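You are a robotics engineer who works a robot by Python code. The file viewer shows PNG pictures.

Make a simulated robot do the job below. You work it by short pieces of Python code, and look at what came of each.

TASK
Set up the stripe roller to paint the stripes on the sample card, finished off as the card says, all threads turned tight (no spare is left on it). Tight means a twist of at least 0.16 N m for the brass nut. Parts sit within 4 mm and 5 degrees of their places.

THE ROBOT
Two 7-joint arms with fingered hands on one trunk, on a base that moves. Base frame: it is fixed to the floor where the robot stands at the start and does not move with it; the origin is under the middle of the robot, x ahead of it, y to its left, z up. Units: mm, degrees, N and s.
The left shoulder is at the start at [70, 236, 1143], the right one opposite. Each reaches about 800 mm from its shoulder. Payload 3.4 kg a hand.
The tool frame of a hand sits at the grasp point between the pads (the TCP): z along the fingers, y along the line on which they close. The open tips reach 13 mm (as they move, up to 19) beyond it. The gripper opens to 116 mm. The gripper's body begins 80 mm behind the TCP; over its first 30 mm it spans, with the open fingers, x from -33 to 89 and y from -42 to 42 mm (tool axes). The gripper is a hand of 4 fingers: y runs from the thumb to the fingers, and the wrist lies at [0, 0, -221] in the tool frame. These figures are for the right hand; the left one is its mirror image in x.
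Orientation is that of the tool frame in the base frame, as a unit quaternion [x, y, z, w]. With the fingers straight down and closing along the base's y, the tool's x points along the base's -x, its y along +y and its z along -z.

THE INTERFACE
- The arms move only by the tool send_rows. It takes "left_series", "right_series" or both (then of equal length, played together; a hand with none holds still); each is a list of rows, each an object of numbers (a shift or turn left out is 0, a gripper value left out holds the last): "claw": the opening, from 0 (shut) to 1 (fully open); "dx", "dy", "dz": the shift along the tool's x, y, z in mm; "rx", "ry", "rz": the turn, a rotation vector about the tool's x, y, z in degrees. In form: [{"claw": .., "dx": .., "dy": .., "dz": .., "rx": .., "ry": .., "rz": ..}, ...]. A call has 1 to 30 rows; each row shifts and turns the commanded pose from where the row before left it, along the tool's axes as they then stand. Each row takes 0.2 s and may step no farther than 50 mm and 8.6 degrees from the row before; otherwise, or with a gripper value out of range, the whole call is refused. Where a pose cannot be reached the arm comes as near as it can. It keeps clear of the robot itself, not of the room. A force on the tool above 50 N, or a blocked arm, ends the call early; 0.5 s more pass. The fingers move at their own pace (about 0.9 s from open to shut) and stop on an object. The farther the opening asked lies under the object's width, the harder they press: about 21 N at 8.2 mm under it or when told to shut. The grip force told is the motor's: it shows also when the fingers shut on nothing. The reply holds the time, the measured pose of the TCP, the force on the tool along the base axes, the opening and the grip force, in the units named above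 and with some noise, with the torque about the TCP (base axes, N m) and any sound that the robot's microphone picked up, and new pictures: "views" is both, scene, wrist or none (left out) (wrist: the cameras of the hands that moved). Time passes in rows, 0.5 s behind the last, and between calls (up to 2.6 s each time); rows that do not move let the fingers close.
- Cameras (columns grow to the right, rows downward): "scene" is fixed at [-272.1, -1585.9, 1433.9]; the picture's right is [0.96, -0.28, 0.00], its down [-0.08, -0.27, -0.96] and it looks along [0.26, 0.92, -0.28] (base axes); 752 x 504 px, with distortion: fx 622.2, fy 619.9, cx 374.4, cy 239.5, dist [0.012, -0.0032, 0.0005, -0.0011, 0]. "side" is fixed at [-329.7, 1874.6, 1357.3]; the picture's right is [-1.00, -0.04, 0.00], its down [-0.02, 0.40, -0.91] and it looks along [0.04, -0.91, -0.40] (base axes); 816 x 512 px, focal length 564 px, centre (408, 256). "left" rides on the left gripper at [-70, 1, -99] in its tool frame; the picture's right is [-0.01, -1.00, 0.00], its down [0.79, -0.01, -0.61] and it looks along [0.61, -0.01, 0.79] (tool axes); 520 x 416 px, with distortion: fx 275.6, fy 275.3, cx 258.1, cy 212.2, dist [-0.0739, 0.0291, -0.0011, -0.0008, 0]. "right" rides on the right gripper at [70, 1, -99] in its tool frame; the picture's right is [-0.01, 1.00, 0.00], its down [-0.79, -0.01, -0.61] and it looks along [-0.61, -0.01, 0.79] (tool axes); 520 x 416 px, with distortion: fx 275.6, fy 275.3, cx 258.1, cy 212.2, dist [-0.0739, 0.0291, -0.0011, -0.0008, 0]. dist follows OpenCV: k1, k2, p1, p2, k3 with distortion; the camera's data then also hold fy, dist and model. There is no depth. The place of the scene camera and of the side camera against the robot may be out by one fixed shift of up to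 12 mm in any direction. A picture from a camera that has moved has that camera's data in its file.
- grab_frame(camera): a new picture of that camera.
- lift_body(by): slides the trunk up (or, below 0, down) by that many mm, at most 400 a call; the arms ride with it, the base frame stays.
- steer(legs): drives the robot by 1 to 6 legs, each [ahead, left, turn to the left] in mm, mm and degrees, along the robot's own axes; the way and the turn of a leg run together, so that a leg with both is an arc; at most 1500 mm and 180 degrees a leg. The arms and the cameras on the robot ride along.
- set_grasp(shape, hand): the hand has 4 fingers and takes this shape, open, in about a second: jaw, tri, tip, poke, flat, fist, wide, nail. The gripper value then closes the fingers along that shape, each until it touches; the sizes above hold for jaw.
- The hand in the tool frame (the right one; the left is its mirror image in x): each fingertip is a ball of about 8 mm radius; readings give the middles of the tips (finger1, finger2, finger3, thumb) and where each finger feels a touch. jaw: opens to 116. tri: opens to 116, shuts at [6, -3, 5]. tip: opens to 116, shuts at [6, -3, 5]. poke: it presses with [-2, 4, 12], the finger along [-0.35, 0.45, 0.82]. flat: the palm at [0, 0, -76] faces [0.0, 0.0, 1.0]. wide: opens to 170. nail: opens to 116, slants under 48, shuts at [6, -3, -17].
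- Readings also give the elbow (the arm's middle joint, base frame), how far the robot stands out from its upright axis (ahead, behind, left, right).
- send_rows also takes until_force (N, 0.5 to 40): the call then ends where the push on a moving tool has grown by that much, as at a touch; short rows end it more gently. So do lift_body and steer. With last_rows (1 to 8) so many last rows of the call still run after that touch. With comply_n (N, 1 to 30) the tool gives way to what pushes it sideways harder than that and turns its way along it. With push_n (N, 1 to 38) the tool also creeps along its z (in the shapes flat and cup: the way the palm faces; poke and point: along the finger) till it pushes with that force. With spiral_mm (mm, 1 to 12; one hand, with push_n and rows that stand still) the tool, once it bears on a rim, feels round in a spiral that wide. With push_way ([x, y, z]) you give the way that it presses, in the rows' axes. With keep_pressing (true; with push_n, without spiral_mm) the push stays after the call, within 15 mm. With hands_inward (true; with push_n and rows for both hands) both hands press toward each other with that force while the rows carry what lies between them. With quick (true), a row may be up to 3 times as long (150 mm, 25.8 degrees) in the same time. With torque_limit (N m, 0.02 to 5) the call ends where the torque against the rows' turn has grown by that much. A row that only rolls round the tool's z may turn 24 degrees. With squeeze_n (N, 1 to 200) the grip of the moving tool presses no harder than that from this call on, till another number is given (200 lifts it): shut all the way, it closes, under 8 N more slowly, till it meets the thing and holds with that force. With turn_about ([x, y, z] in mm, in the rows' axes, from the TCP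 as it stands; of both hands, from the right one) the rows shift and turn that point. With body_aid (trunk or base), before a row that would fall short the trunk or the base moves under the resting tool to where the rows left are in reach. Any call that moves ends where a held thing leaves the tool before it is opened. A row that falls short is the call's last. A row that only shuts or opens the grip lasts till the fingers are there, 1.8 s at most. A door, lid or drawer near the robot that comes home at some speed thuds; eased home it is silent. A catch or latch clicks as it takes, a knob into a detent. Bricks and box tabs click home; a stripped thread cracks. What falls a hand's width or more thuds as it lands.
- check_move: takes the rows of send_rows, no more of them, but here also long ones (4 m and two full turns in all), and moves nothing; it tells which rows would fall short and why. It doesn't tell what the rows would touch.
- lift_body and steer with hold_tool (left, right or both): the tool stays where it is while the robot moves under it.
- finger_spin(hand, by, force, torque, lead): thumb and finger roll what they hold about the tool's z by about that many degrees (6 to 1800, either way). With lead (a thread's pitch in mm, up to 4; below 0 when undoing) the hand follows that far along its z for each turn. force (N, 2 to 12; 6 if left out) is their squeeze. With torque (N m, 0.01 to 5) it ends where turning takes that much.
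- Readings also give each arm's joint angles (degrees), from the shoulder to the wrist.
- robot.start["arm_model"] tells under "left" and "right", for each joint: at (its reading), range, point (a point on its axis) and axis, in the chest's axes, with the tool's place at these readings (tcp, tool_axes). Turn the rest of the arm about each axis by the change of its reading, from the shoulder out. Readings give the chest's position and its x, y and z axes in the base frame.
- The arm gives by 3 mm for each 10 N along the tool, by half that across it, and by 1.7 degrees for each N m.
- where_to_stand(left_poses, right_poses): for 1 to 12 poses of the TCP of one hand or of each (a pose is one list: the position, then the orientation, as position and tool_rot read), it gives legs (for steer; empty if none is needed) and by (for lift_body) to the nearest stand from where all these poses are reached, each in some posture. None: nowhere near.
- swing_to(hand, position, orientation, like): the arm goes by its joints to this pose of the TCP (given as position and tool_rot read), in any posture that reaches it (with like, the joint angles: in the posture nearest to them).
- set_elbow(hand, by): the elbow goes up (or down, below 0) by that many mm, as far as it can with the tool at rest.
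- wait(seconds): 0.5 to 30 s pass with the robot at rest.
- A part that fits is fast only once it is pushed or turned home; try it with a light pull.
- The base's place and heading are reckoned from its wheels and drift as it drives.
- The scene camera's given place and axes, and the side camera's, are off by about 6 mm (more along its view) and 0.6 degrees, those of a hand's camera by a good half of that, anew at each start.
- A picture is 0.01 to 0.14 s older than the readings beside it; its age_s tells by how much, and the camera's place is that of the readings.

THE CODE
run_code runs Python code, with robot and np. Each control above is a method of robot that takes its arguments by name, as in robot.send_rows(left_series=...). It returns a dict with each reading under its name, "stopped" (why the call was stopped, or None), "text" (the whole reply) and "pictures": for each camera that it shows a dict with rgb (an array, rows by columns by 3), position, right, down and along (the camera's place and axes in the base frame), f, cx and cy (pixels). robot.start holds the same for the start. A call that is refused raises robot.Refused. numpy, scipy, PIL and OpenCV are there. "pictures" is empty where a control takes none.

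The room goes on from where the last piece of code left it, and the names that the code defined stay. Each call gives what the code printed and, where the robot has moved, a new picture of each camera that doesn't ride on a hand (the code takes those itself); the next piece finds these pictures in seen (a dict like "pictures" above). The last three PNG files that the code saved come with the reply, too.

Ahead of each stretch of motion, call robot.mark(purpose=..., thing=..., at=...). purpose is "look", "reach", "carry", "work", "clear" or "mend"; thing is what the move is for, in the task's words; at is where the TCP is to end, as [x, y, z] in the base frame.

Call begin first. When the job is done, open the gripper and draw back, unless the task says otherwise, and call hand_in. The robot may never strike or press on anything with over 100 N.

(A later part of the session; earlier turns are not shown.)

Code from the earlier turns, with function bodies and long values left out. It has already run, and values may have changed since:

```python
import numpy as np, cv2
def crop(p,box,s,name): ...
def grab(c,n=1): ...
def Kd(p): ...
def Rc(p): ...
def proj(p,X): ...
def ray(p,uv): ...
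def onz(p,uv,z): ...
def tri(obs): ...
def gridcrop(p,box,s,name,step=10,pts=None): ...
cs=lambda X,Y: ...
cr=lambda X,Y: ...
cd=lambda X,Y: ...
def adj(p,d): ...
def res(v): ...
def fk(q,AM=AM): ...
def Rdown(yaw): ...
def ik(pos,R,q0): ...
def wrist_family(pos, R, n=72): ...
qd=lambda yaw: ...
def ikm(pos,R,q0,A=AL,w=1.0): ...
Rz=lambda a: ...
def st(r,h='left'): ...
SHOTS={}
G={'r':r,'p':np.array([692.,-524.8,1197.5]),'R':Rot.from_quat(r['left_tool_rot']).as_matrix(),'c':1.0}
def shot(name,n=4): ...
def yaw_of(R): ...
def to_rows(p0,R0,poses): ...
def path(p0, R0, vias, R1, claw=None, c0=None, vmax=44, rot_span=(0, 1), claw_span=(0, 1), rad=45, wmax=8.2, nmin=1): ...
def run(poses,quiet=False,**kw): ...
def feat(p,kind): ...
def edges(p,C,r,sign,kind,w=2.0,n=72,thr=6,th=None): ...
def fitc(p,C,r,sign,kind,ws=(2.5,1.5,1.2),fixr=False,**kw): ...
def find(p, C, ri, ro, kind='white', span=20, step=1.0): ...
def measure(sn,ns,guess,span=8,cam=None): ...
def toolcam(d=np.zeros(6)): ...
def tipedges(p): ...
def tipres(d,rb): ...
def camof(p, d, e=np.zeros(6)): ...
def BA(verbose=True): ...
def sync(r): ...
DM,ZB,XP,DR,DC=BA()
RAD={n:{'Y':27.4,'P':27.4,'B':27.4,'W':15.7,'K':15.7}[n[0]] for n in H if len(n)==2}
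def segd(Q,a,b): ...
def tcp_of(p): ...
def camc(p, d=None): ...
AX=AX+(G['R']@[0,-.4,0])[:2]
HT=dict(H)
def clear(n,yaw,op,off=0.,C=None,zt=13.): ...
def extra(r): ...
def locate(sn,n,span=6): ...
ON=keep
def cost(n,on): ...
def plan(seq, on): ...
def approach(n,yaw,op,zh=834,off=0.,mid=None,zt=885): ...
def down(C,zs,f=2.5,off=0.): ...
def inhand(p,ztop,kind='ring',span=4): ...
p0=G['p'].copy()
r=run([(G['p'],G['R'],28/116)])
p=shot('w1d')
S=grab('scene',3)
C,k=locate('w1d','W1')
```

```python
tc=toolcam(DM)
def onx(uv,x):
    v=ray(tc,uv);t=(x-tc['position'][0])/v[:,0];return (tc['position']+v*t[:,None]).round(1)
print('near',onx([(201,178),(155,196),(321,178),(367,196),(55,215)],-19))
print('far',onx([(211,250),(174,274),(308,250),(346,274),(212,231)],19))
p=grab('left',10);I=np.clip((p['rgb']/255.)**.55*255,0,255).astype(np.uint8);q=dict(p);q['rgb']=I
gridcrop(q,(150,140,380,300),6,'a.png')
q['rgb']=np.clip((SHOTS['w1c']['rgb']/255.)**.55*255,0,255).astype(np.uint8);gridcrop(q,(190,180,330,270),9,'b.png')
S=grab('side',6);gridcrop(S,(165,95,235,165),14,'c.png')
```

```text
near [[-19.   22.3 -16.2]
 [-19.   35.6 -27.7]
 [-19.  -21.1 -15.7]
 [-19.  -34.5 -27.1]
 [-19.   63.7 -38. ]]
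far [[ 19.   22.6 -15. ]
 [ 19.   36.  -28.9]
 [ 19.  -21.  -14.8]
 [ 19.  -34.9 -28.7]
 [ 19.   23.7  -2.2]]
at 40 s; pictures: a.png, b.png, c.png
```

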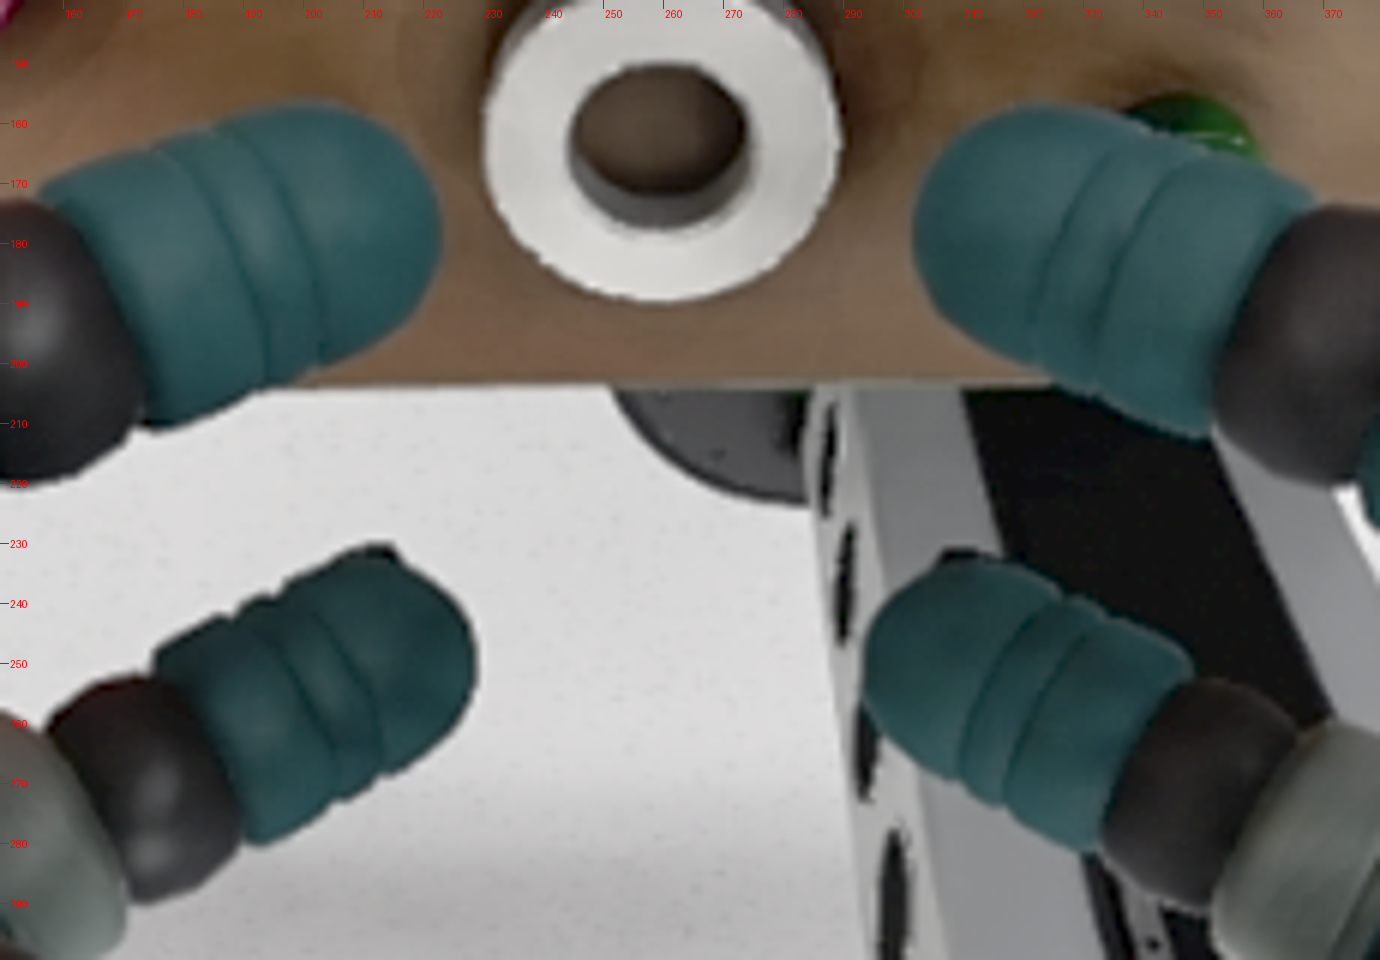

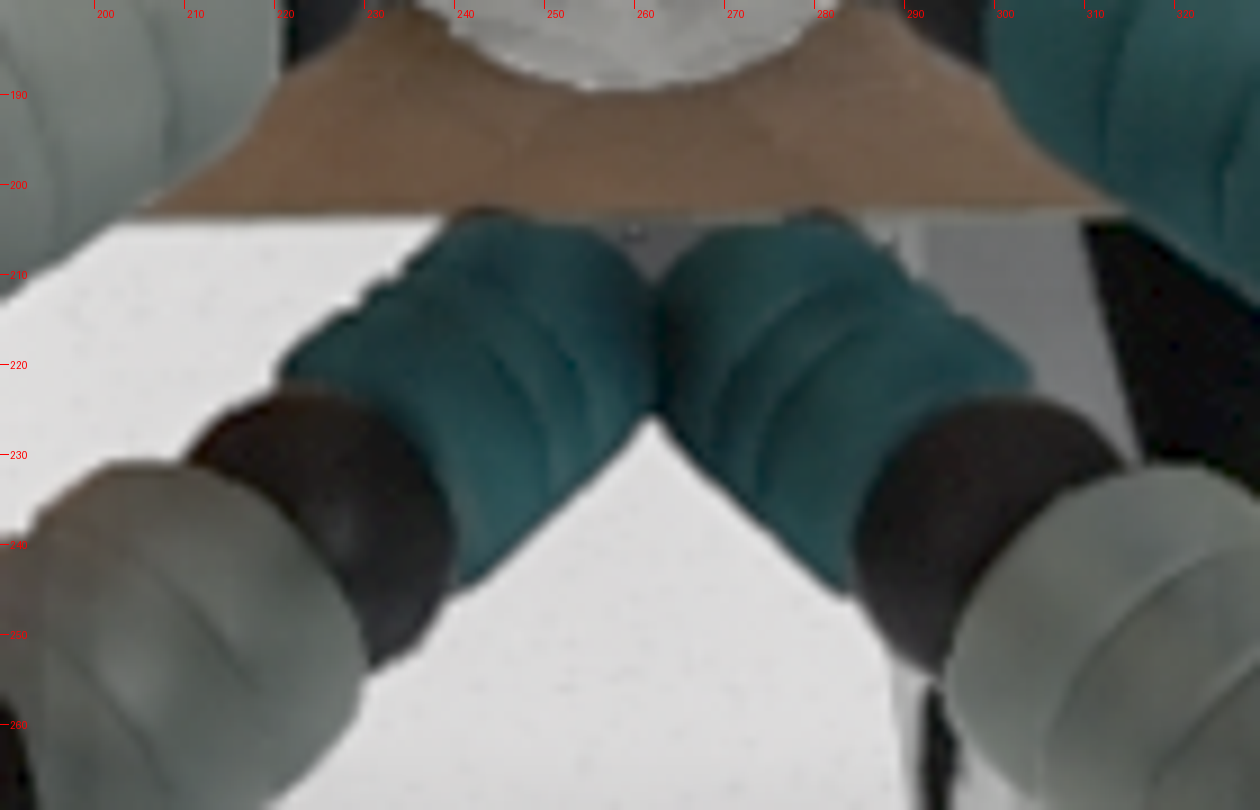

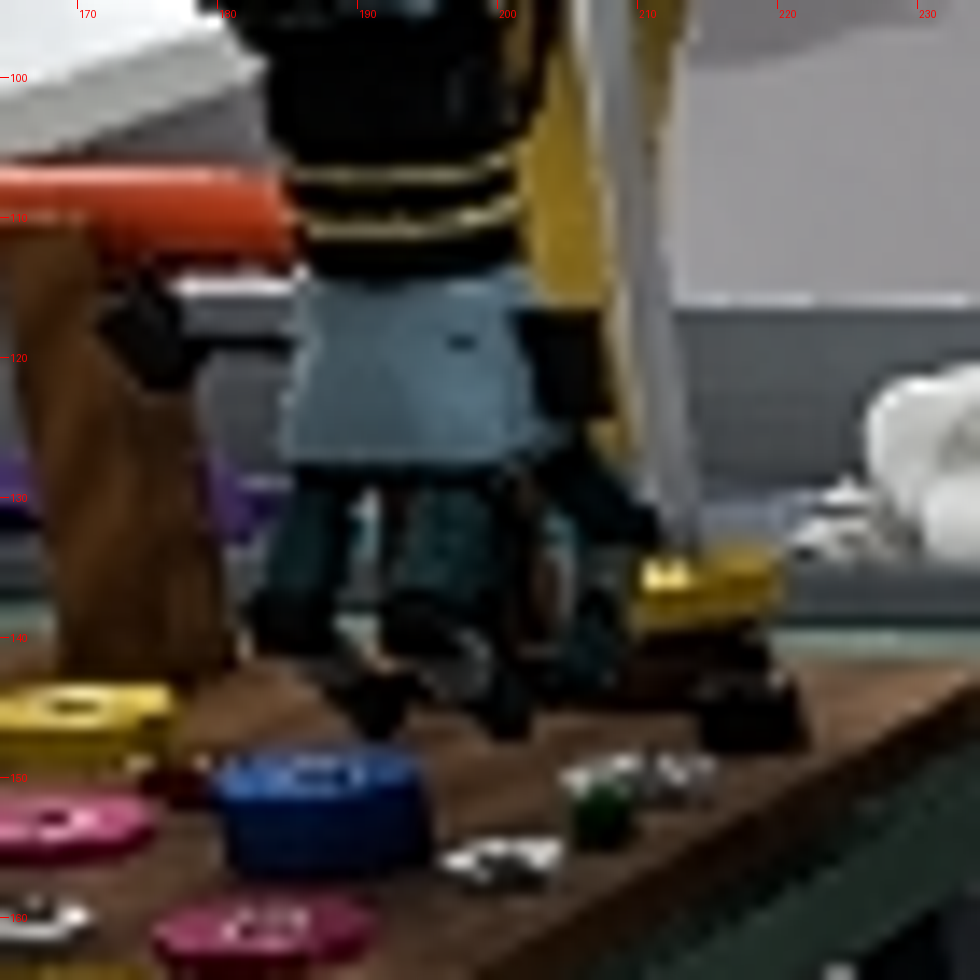

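```python
def finger_pts(op,shape):
    y=op/2+8
    if shape=='nail':K=[(y,-17,9),(y+13.5,-28.5,9),(53+op*.27,-42,11),(25,-76,12)]
    else:K=[(y,5,9),(y+17*np.sin(np.radians(30-op*.3)),-11.5,9),(48+op*.12,-42,11),(25,-76,12)]
    K=np.array(K,float);t=np.linspace(0,3,13);Q=np.stack([np.interp(t,range(4),K[:,k]) for k in range(3)],1)
    return np.array([(a,b*q[0],q[1],q[2]) for a in(-19,19) for b in(-1,1) for q in Q])
BODY=np.array([(a,b,z,8) for a in(-26,0,26) for b in(-35,0,35) for z in(-84,-100)]+[(a,b,-115,8) for a in(-24,0,24) for b in(-26,0,26)]+[(38,0,z,7) for z in(-88,-105)]+[(0,0,z,31) for z in(-135,-150,-180)]+[(0,0,-221,52),(-74,0,-102,20)],float)
def obst(Q):
    ax=XP['shoulder']
    return {'axle':segd(Q,[ax[0],ax[1],830],[ax[0],ax[1],1078])-8,'stack':segd(Q,[ax[0],ax[1],850],[ax[0],ax[1],1030])-30,'handle':segd(Q,[700,-502,941],[815,-510.5,941])-16,'wire':segd(Q,[661,-499,830],[661,-499,941])-4,'post1':segd(Q,[661,-499,800],[661,-499,860])-28,'post2':segd(Q,[778,-507.5,800],[778,-507.5,925])-29,'foot':segd(Q,[598,-494,806],[650,-498,806])-27}
def clear(n,yaw,op,off=0.,shape='tip',h=9.,on=None):
    R=Rdown(yaw);C=XP[n];tp=np.array([C[0],C[1],ZB+h+(-17 if shape=='nail' else 5)])-R@[off,0,0]
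    F=np.vstack([finger_pts(o,shape) for o in ([op,0] if off else [op])]);Q=tp+F[:,:3]@R.T;best=(99,'')
    for m in (ON if on is None else on):
        if m==n:continue
        dr=np.linalg.norm(Q[:,:2]-XP[m][:2],axis=1)-RAD[m];dz=Q[:,2]-ZB-HT[m]
        d=np.where((dr>0)&(dz>0),np.hypot(dr,dz),np.maximum(dr,dz))-F[:,3];best=min(best,(d.min(),m))
    B=np.vstack([F,BODY]);Q=tp+B[:,:3]@R.T
    cb=min(((v-B[:,3]).min(),k) for k,v in obst(Q).items())
    return (round(float(best[0]),1),best[1]),(round(float(cb[0]),1),cb[1])
XP['W1'][:2]=C[:2]
for y in range(-70,141,10):print(y,clear('W1',y,40,-19,'nail'),clear('W1',y,40,-19,'tip')[0])
```

```text
-70 ((0.8, 'P1'), (125.5, 'stack')) (3.6, 'P1')
-60 ((2.9, 'P1'), (129.2, 'stack')) (7.4, 'P1')
-50 ((6.7, 'P1'), (134.8, 'stack')) (12.3, 'cap')
-40 ((4.9, 'cap'), (142.0, 'stack')) (7.4, 'cap')
-30 ((-1.3, 'cap'), (141.8, 'stack')) (3.1, 'cap')
-20 ((-6.0, 'cap'), (134.2, 'stack')) (0.2, 'cap')
-10 ((-7.1, 'cap'), (128.6, 'stack')) (-0.5, 'cap')
0 ((-4.5, 'cap'), (125.4, 'stack')) (1.1, 'cap')
10 ((1.0, 'cap'), (124.8, 'stack')) (4.6, 'cap')
20 ((-5.4, 'cap'), (119.6, 'stack')) (-2.1, 'cap')
30 ((-11.2, 'cap'), (115.3, 'stack')) (-9.7, 'cap')
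40 ((-16.0, 'cap'), (114.3, 'stack')) (-16.0, 'cap')
50 ((-11.5, 'cap'), (116.6, 'stack')) (-11.5, 'cap')
60 ((-10.2, 'cap'), (122.0, 'stack')) (-9.1, 'cap')
70 ((-9.8, 'B1'), (130.0, 'stack')) (-8.5, 'cap')
80 ((-9.6, 'B1'), (128.7, 'stack')) (-6.3, 'cap')
90 ((-12.5, 'B1'), (127.9, 'stack')) (-9.1, 'cap')
100 ((-15.4, 'B1'), (127.7, 'stack')) (-11.6, 'B1')
110 ((-18.2, 'B1'), (128.2, 'stack')) (-15.8, 'B1')
120 ((-18.2, 'B1'), (129.3, 'stack')) (-16.5, 'B1')
130 ((-13.6, 'B1'), (125.4, 'stack')) (-13.6, 'B1')
140 ((-9.3, 'B1'), (118.7, 'stack')) (-8.9, 'B1')
at 40 s; pictures: none, as the robot has not moved
```

```python
R1=Rdown(-48);T=XP['W1'][:2]-(R1@[-19,-.3,0])[:2];print(T)
poses=path(G['p'],G['R'],[[*(T+[2,-2]),820],[*T,806]],R1,claw=41/116,rot_span=(0,.7),rad=10)
print(np.array([list(p[0])+[yaw_of(p[1])] for p in poses]).round(0))
p2=poses+[(np.array([*T,792]),R1,None),(np.array([*T,800]),R1,None),(np.array([*T,812]),R1,None),(np.array([*(T+[5,-5]),830]),R1,None),(np.array([*(T+[20,-25]),860]),R1,None)]
print(robot.check_move(left_series=to_rows(G['p'],G['R'],p2))['text']);print(G['r']['chest position'])
```

```text
[ 556.52089672 -253.28513257]
[[ 568. -267.  836.   -8.]
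 [ 566. -265.  833.  -15.]
 [ 564. -262.  830.  -22.]
 [ 562. -260.  826.  -30.]
 [ 561. -258.  823.  -37.]
 [ 559. -256.  819.  -45.]
 [ 558. -255.  814.  -48.]
 [ 557. -254.  810.  -48.]
 [ 557. -253.  807.  -48.]
 [ 557. -253.  806.  -48.]]
left hand would fall short: row 3 (row 3: joint 4 at its end (1 is at the shoulder); short by 6.0 mm and 8.0 degrees; another posture of the arm reaches the last pose; with body_aid the robot looks for a place from which the rows are in reach)
left fingertips at the last pose, as now bent (base frame): [[606.0, -277.0, 878.0], [579.0, -249.0, 877.0], [547.0, -279.0, 878.0], [572.0, -307.0, 877.0]]
[242.9, -445.4, 1135.8]
at 40 s; pictures: scene, side
```

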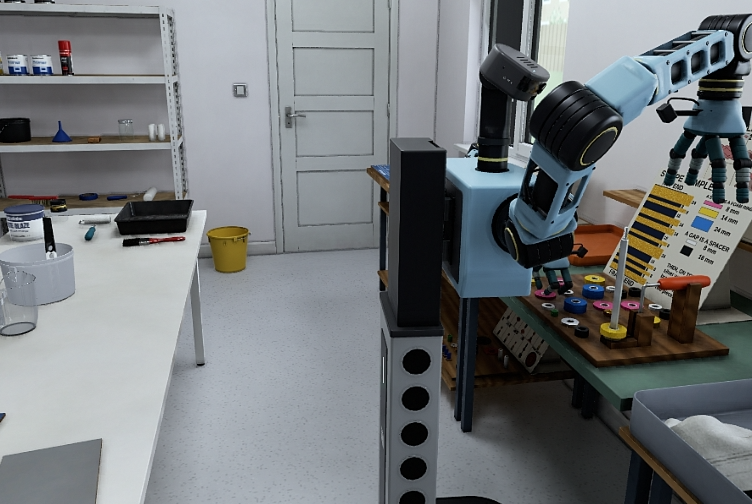

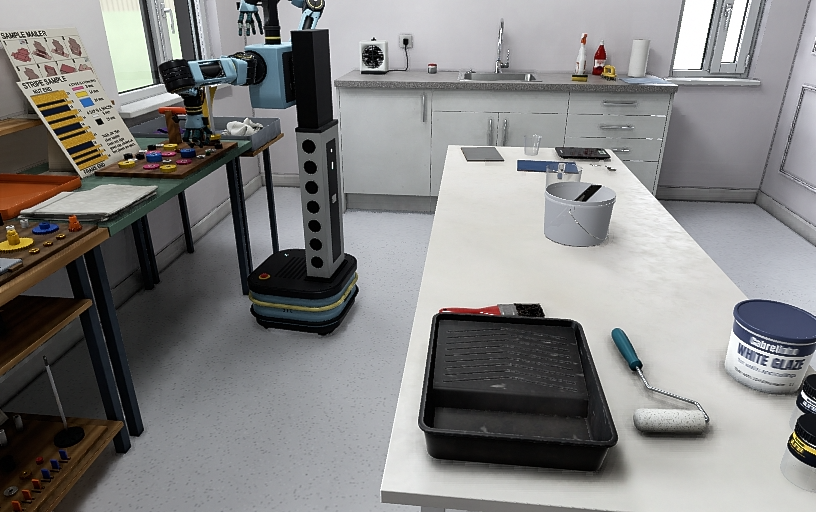

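```python
robot.mark(purpose='reach',thing='white spacer',at=[556.5,-253.3,792])
r=robot.lift_body(by=55,hold_tool='left');G['r']=r;st(r);print(r['chest position'],r['left_joint angles'])
G['p']=np.array(r['left_position'])*.5+G['p']*.5
poses=path(G['p'],G['R'],[[*(T+[2,-2]),820],[*T,808]],R1,claw=41/116,rot_span=(0,.7),rad=10)
t=robot.check_move(left_series=to_rows(G['p'],G['R'],poses))['text'];print(t);assert t.startswith('every')
r=run(poses);extra(r)
C,k=locate('w1e','W1')
```

```text
t 41.8 stop None pos [ 569.6 -267.7  836.6] rpy [-0.2  0.1 -4.9] F [-0.3, -0.2, 0.6] T [-0.01, -0.01, -0.01] open 27.7 grip 0.1
[243.3, -445.5, 1189.3] [94.9, 71.5, -127.0, 139.2, -114.5, 68.0, -12.9]
every row is in reach
left fingertips at the last pose, as now bent (base frame): [[585.0, -252.0, 826.0], [559.0, -225.0, 826.0], [526.0, -254.0, 826.0], [552.0, -282.0, 825.0]]
t 44.3 stop None pos [ 555.2 -253.7  807.6] rpy [ -0.4  -0.  -47.8] F [-0.1, 0.1, -0.2] T [0.01, 0.0, 0.02] open 39.5 grip 0.1
   err [-1.3 -0.4 -0.4] elbow [490.7, 11.5, 1163.8] q [81.6, 74.6, -121.0, 138.0, -122.3, 66.7, -57.0]
    ['left_fingertips: [[-18.9, 26.5, -15.6], [18.6, 26.0, -16.1], [18.0, -26.2, -15.9], [-19.3, -26.2, -16.0]]']
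W1 seen [ 569.6 -267.6  807.7] 8.31 70 [ 569.4 -267.5  807.7] 15.51 71 shift [0.5 0. ]
at 44 s; pictures: scene, side, a.png
```

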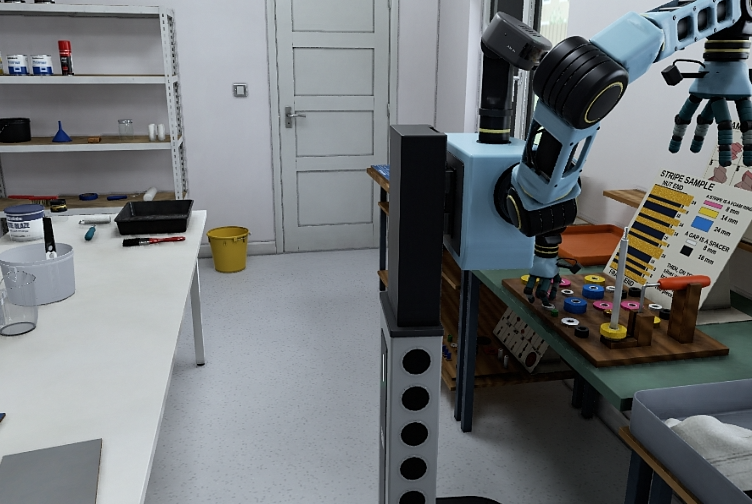

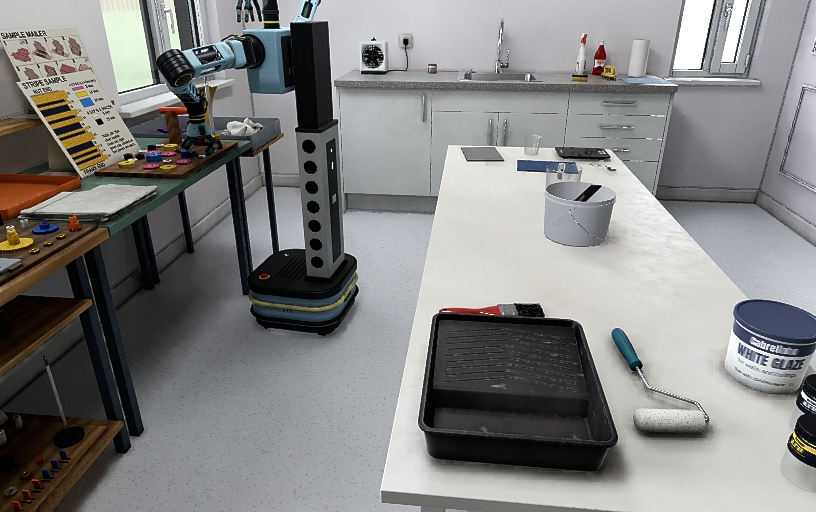

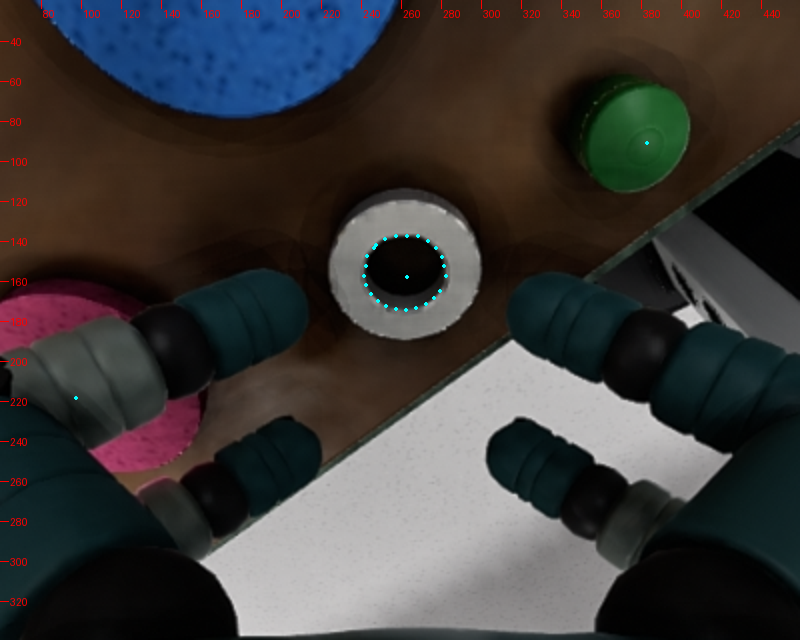

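```python
r=down(C,(803,799,796,794,792,790.5,789,787.5),f=3.5,off=-19);extra(r)
if r['stopped'] and r['left_position'][2]<797:
    r=run([(G['p'],G['R'],0.),(G['p'],G['R'],0.)],squeeze_n=5,push_n=4);extra(r);print(r.get('left_mean force'))
p=shot('w1f');q=dict(p);q['rgb']=np.clip((p['rgb']/255.)**.6*255,0,255).astype(np.uint8);gridcrop(q,(160,110,360,290),6,'a.png')
```

```text
t 46.2 stop stopped in row 7 (left hand): the force on the tool changed by as much as was asked; the commanded pose now lies on the row's line, as far along as the tool got pos [ 554.9 -253.4  793.7] rpy [ -0.3   0.  -47.8] F [0.1, -0.3, 2.8] T [-0.02, -0.07, -0.02] open 40.4 grip 0.1
   err [-2.1 -0.2  6.2] elbow [493.1, 9.7, 1160.4] q [79.5, 73.0, -121.5, 135.8, -124.3, 64.8, -56.3]
    ['left_fingertips: [[-18.9, 26.5, -15.6], [18.6, 26.0, -16.1], [18.0, -26.2, -15.9], [-18.9, -26.6, -15.0]]', 'left_touch: [[-18.5, 26.1, -6.5], [19.2, 25.9, -5.5], -, [-18.8, -26.1, -6.5]]']
t 47.3 stop None pos [ 555.4 -253.5  791.9] rpy [ -0.4  -0.  -47.8] F [0.7, -0.5, -0.5] T [0.01, 0.0, 0.01] open 24.6 grip 0.1
   err [-1.6 -0.3 -1. ] elbow [493.1, 9.7, 1160.4] q [79.4, 73.0, -121.5, 135.7, -124.3, 64.7, -56.3]
    ['left_fingertips: [[-19.3, 22.9, -16.6], [18.5, 15.6, -17.8], [19.4, -15.7, -18.2], [-18.5, -22.5, -17.2]]']
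[-0.17, -0.09, 0.44]
at 47 s; pictures: scene, side, a.png
```

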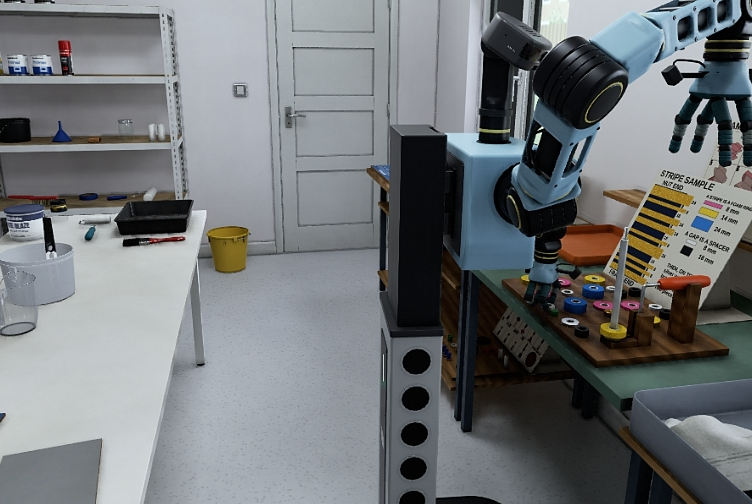

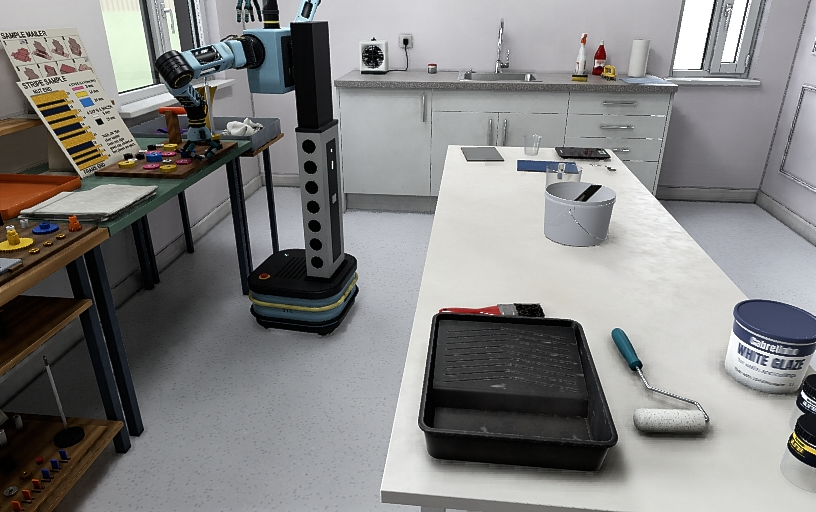

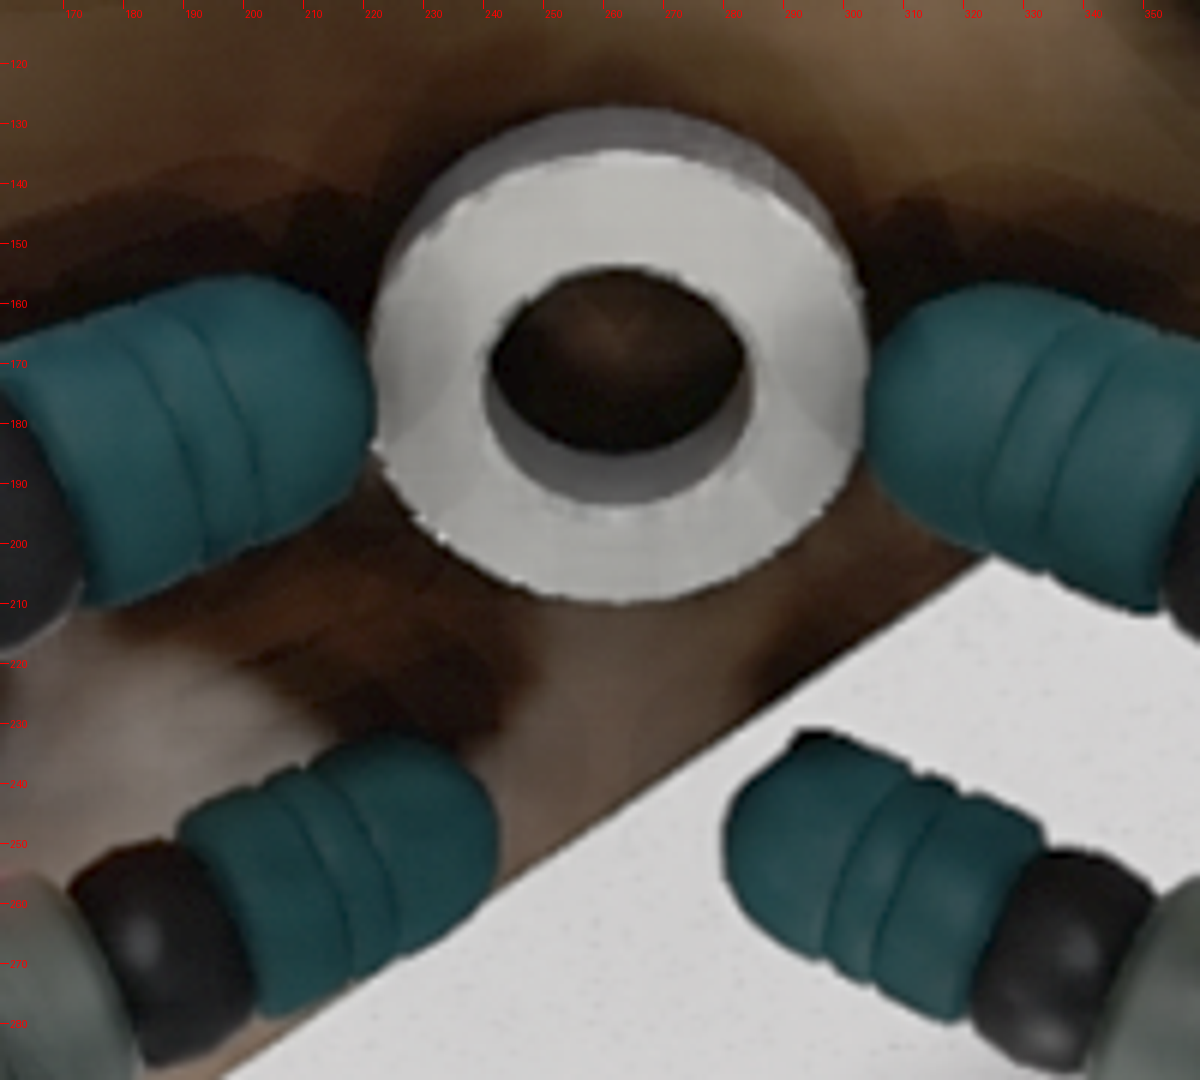

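```python
G['p'][2]=791.9
r=run([(G['p'],G['R'],0.)]*4,push_n=3);extra(r);print(r.get('left_mean force'))
p=shot('w1g');q=dict(p);q['rgb']=np.clip((p['rgb']/255.)**.6*255,0,255).astype(np.uint8);gridcrop(q,(160,110,360,290),6,'a.png')
```

```text
t 48.2 stop None pos [ 555.9 -252.5  791.3] rpy [ -0.4  -0.  -47.8] F [0.5, 0.2, 2.4] T [0.0, -0.04, 0.02] open 17.9 grip 5.1
   err [-1.1  0.7 -0.6] elbow [492.7, 10.6, 1158.2] q [79.1, 72.9, -121.6, 135.5, -124.6, 64.4, -56.2]
    ['left_fingertips: [[-18.4, 21.8, -17.7], [18.8, 6.4, -17.8], [19.7, -5.9, -17.4], [-19.2, -20.8, -18.2]]', 'left_touch: [[-18.3, 16.8, -13.7], -, -, [-19.4, -15.2, -17.4]]']
[0.32, -0.07, 1.03]
at 48 s; pictures: scene, side, a.png
```

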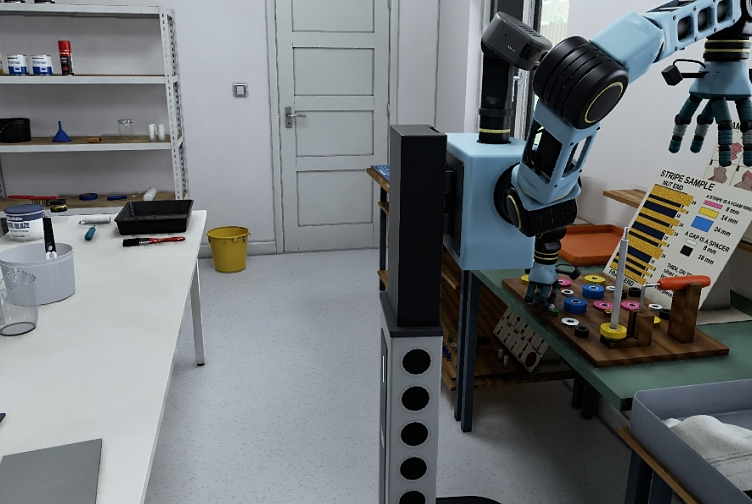

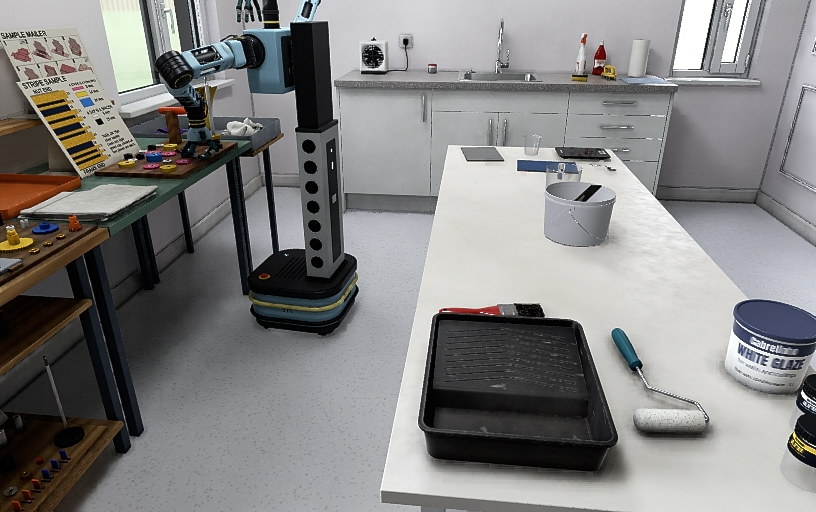

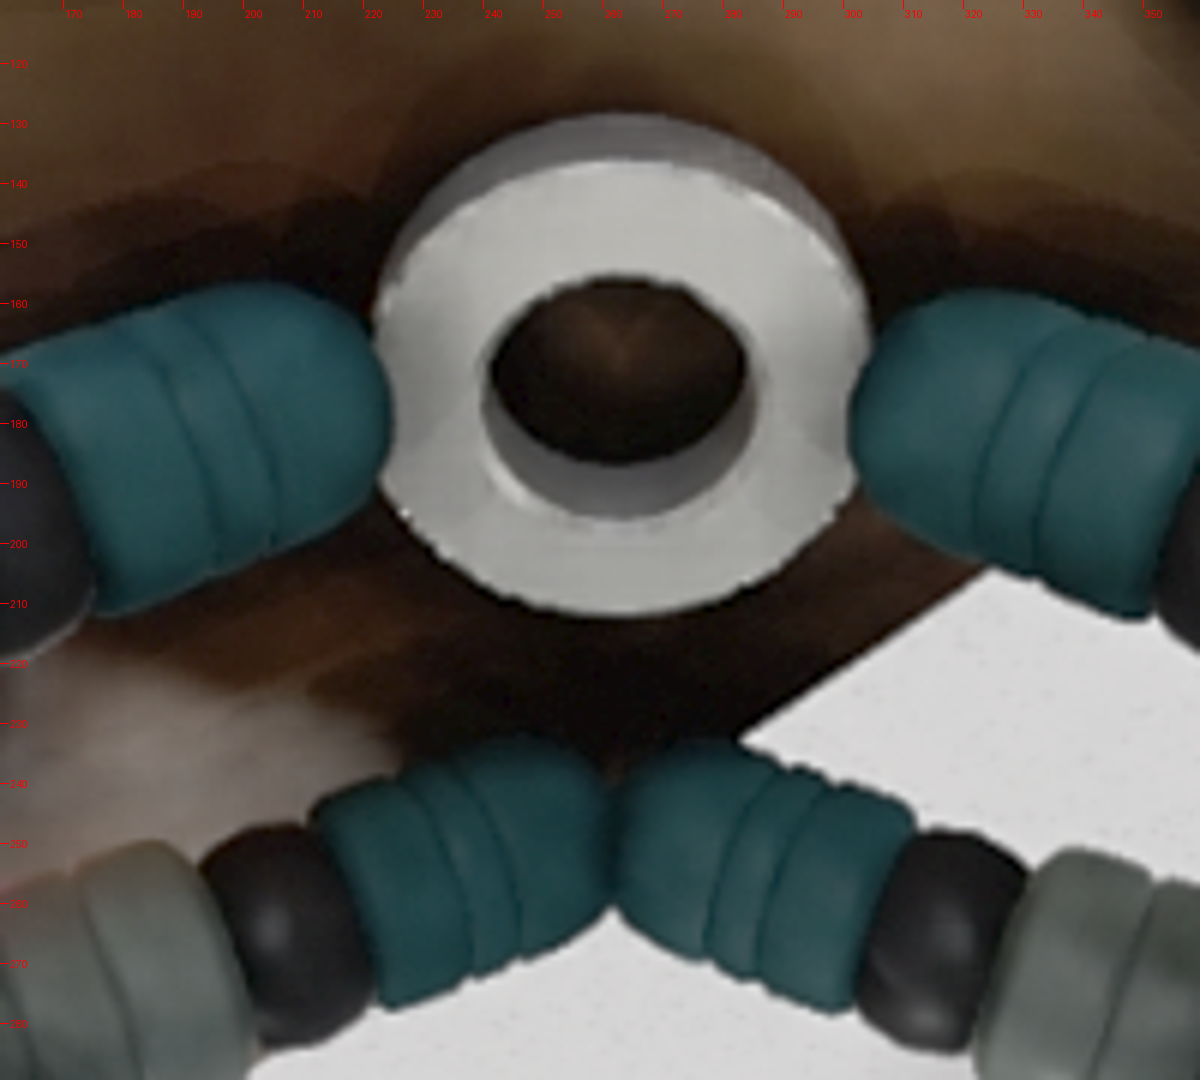

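```python
def inhand(p,ztop,kind='ring',span=4,off=0.):
    c=camc(p);C=p['cp']+p['cR']@[off,0,ztop]
    if kind=='ring':
        C=find(c,C,8,10.5,span=span);fs=[fitc(c,C,11.2,-1,'white',ws=(1.5,1.2,1.))]
    elif kind=='W':
        fs=[fitc(c,C,8.4,1,'white',ws=(2,1.5,1.),thr=3),fitc(c,C,15.6,-1,'white',ws=(2,1.5,1.),thr=3)]
    return [(p['cR'].T@(f['C']-p['cp'])).round(2).tolist()+[round(float(f['r']),2),f['n']] for f in fs if f]
print(inhand(p,-16.5,'W',off=-19))
G['p'][2]=790.7
robot.mark(purpose='carry',thing='white spacer',at=[*map(float,AX),1020])
p0=G['p'].copy()
r=run([(p0+[0,0,8],G['R'],None),(p0+[0,0,16],G['R'],None),(p0+[0,0,24],G['R'],None)]);extra(r)
p=shot('w1h');print(inhand(p,-16.5,'W',off=-19));q=dict(p);q['rgb']=np.clip((p['rgb']/255.)**.6*255,0,255).astype(np.uint8);gridcrop(q,(160,110,360,290),6,'a.png')
```

```text
[[-19.84, 0.09, -16.5, 8.35, 71], [-19.5, -0.01, -16.5, 15.5, 59]]
t 49.4 stop None pos [ 555.9 -253.2  814.4] rpy [ -0.4  -0.  -47.6] F [0.4, 0.0, -0.1] T [0.0, -0.03, 0.04] open 17.8 grip 5.1
   err [-1.1  0.  -0.3] elbow [484.7, 13.4, 1164.5] q [81.5, 75.6, -119.7, 138.9, -121.4, 67.7, -57.7]
    ['left_fingertips: [[-19.4, 20.9, -18.0], [18.8, 6.4, -17.8], [19.7, -5.9, -17.4], [-19.2, -20.8, -18.2]]', 'left_touch: [[-18.0, 15.2, -16.6], -, -, [-19.2, -15.5, -16.2]]']
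[[-20.06, -0.11, -16.5, 8.31, 70], [-19.78, -0.09, -16.5, 15.41, 44]]
at 49 s; pictures: scene, side, a.png
```

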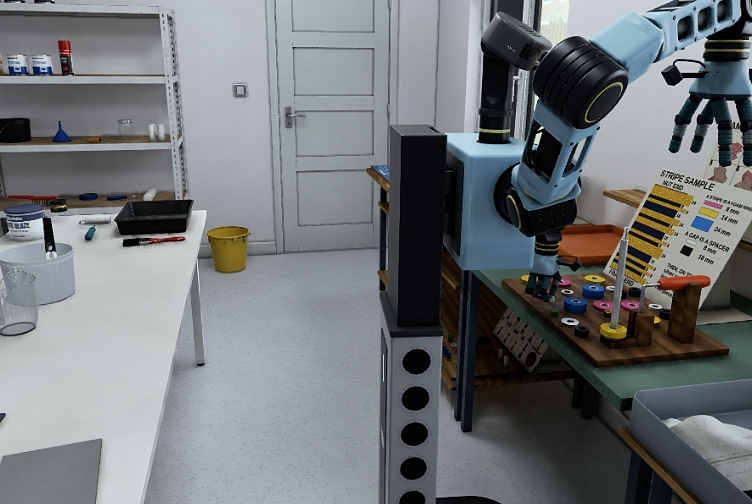

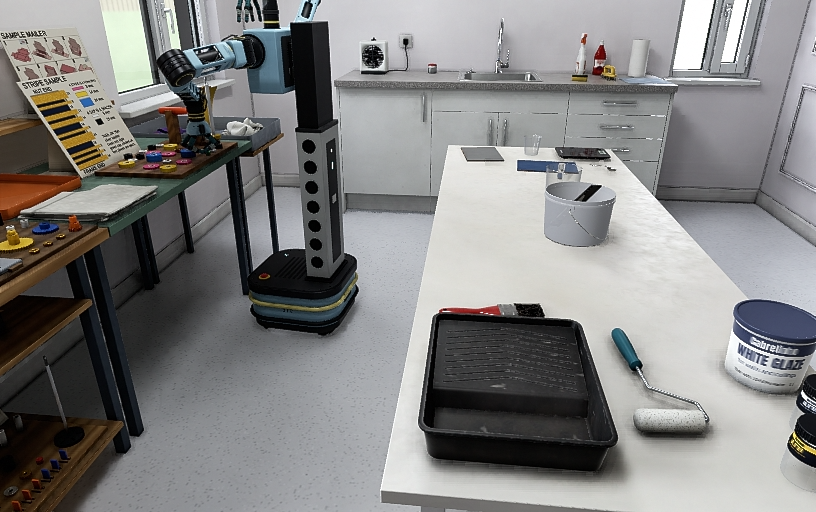

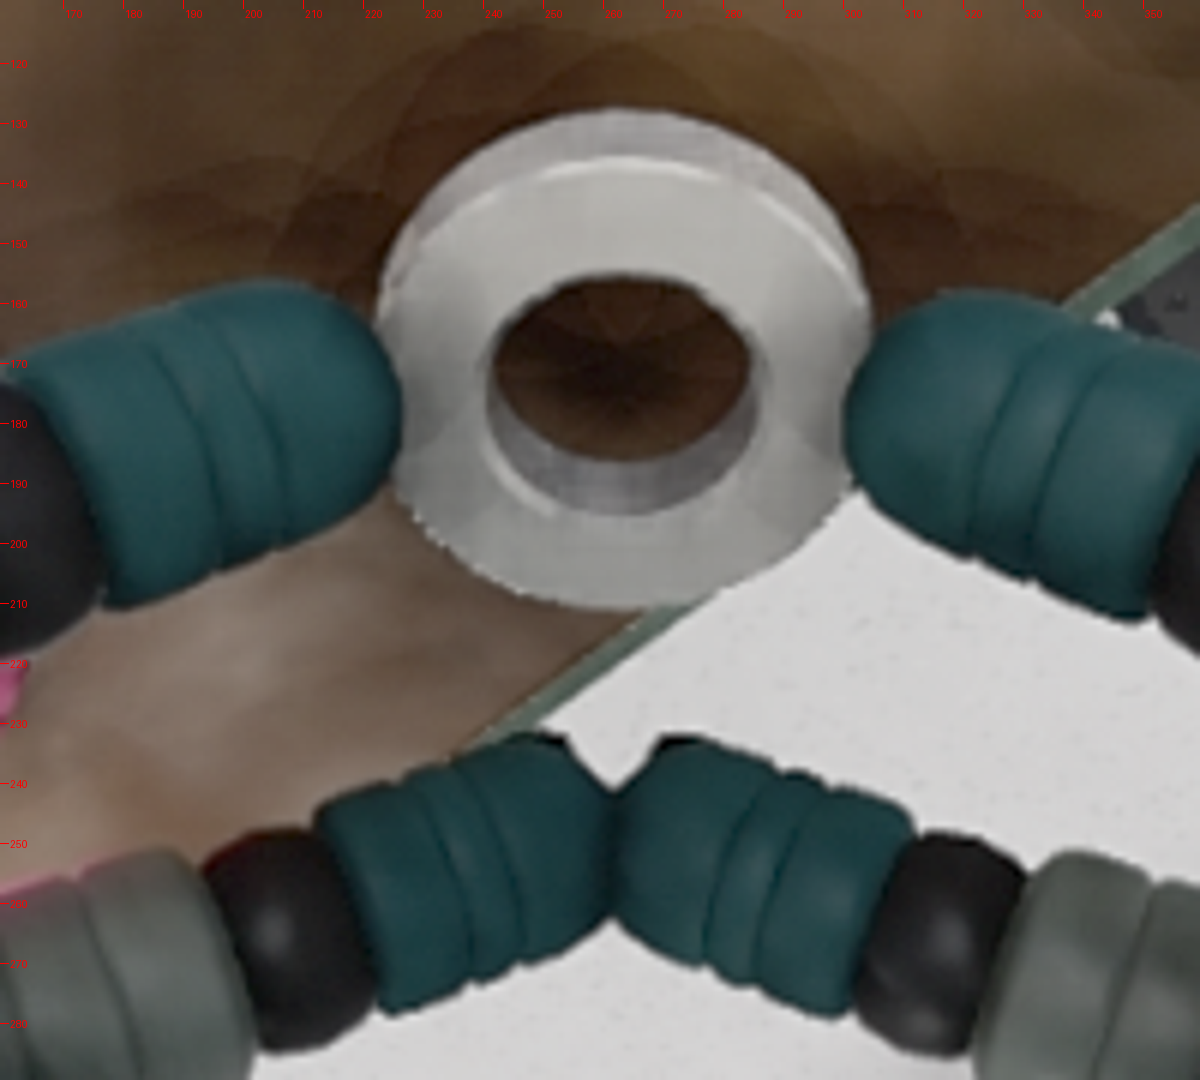

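```python
AXM=np.array([595.6,-495.9]);G['p'][:2]+=[-1.2,0]
def carry(hold,zb,yaw,mid=None,up=None):
    # hold: the part's middle in tool x,y; zb: tool z of its underside
    R=Rdown(yaw);T=AXM-(R@[hold[0],hold[1],0])[:2];p0=G['p'].copy();zh=1078+zb
    d=p0[:2]-AXM;d/=np.linalg.norm(d);pre=AXM+d*min(105,np.linalg.norm(p0[:2]-AXM))
    v=[[p0[0],p0[1],up or p0[2]+45]]+(mid or [])+[[*pre,zh+26],[*T,zh+22],[*T,zh+6]]
    poses=path(p0,G['R'],v,R,rot_span=(.08,.85),rad=55)
    t=robot.check_move(left_series=to_rows(G['p'],G['R'],poses))['text'].split('\n')[0]
    assert t.startswith('every row'),t
    return poses,T
def show(p,box=(180,120,340,260),s=7,name='a.png',gam=.7,pts=None):
    q=dict(p);q['rgb']=np.clip((p['rgb']/255.)**gam*255,0,255).astype(np.uint8);gridcrop(q,box,s,name,pts=pts)
hold=(-19.8,-.1)
poses,T=carry(hold,-8.5,10,mid=[[615,-320,900]],up=840)
print(np.array([list(p[0])+[yaw_of(p[1])] for p in poses]).round(0))
r=run(poses);extra(r)
p=shot('w1i');print(inhand(p,-16.5,'W',off=-19))
th=np.linspace(0,6.283,16,endpoint=False)
def circ(x,y,z,r):return proj(tc,np.c_[x+r*np.cos(th),y+r*np.sin(th),z+0*th])
show(p,(180,60,340,230),6,pts=circ(*hold,G['p'][2]-1078,3))
```

```text
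[[ 558. -256.  831.  -48.]
 [ 575. -275.  859.  -44.]
 [ 597. -301.  885.  -37.]
 [ 607. -324.  919.  -30.]
 [ 604. -341.  957.  -22.]
 [ 597. -356.  997.  -15.]
 [ 590. -370. 1036.   -7.]
 [ 583. -390. 1073.   -0.]
 [ 578. -427. 1092.    7.]
 [ 577. -469. 1092.   10.]
 [ 576. -495. 1084.   10.]
 [ 576. -499. 1076.   10.]]
t 52.6 stop None pos [ 576.2 -497.2 1076.6] rpy [-0.2 -0.1 10.2] F [-0.3, -0.5, -0.2] T [0.0, -0.01, 0.0] open 17.7 grip 5.2
   err [0.1 2.  1.1] elbow [606.2, -193.1, 1288.0] q [111.5, 22.2, -89.8, 113.4, -68.7, 89.4, 21.4]
    ['left_fingertips: [[-19.4, 20.9, -18.0], [18.8, 6.4, -17.8], [19.7, -5.9, -17.4], [-19.2, -20.8, -18.2]]', 'left_touch: [[-17.5, 14.7, -15.2], -, -, [-19.8, -15.0, -15.7]]']
[[-20.76, -0.27, -16.5, 8.3, 63], [-20.53, 0.14, -16.5, 15.18, 28]]
at 53 s; pictures: scene, side, a.png
```

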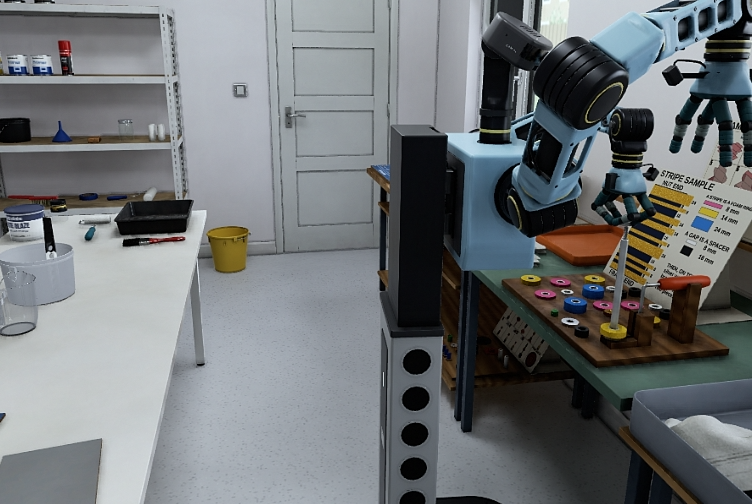

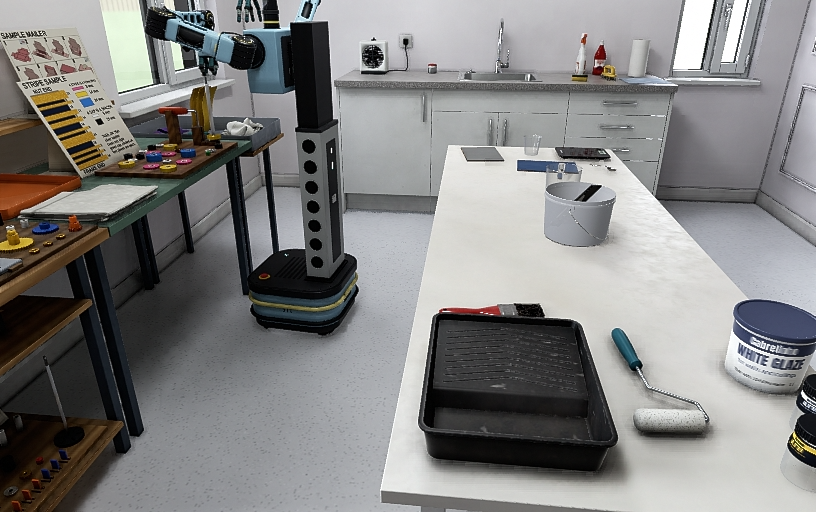

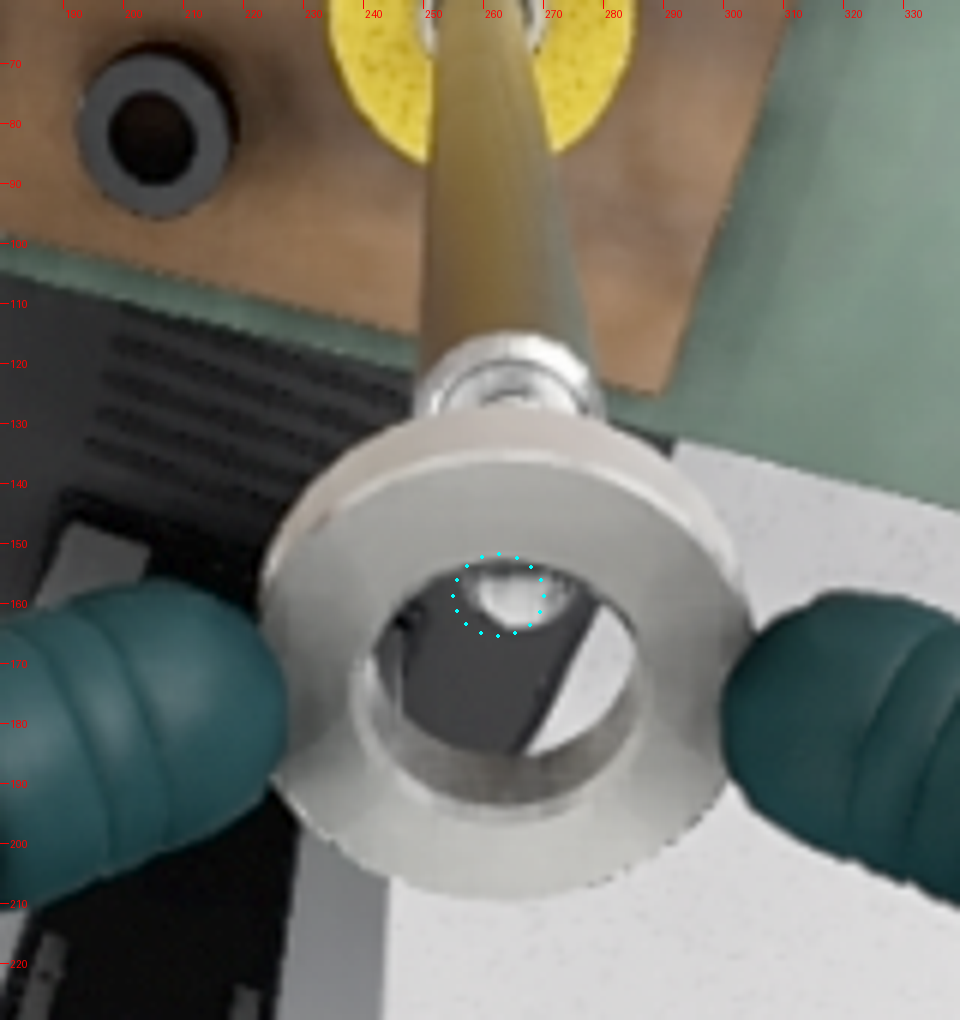

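```python
T=(G['p']+G['R']@[-.1,-.9,0])[:2]
r=run([(np.array([*T,z]),G['R'],None) for z in(1071,1066,1061,1056,1051,1046,1041,1036,1031,1026,1021,1016)],until_force=4);extra(r)
p=shot('w1j');show(p,(160,20,360,340),4)
```

```text
t 54.0 stop stopped in row 5 (left hand): the held thing left the tool; the commanded pose is now the measured one pos [ 576.9 -498.5 1064.8] rpy [-0.5  0.  10.1] F [0.6, 0.0, -0.3] T [-0.02, -0.02, -0.02] open 6.0 grip 0.0
   err [ 0.6  1.6 48.8] elbow [610.1, -193.3, 1287.5] q [110.3, 22.0, -90.8, 113.9, -70.3, 88.2, 21.6]
    ['left_fingertips: [[-19.0, 14.6, -16.9], [19.0, 6.5, -16.1], [19.8, -6.4, -16.3], [-19.3, -13.8, -18.2]]']
at 54 s; pictures: scene, side, a.png
```

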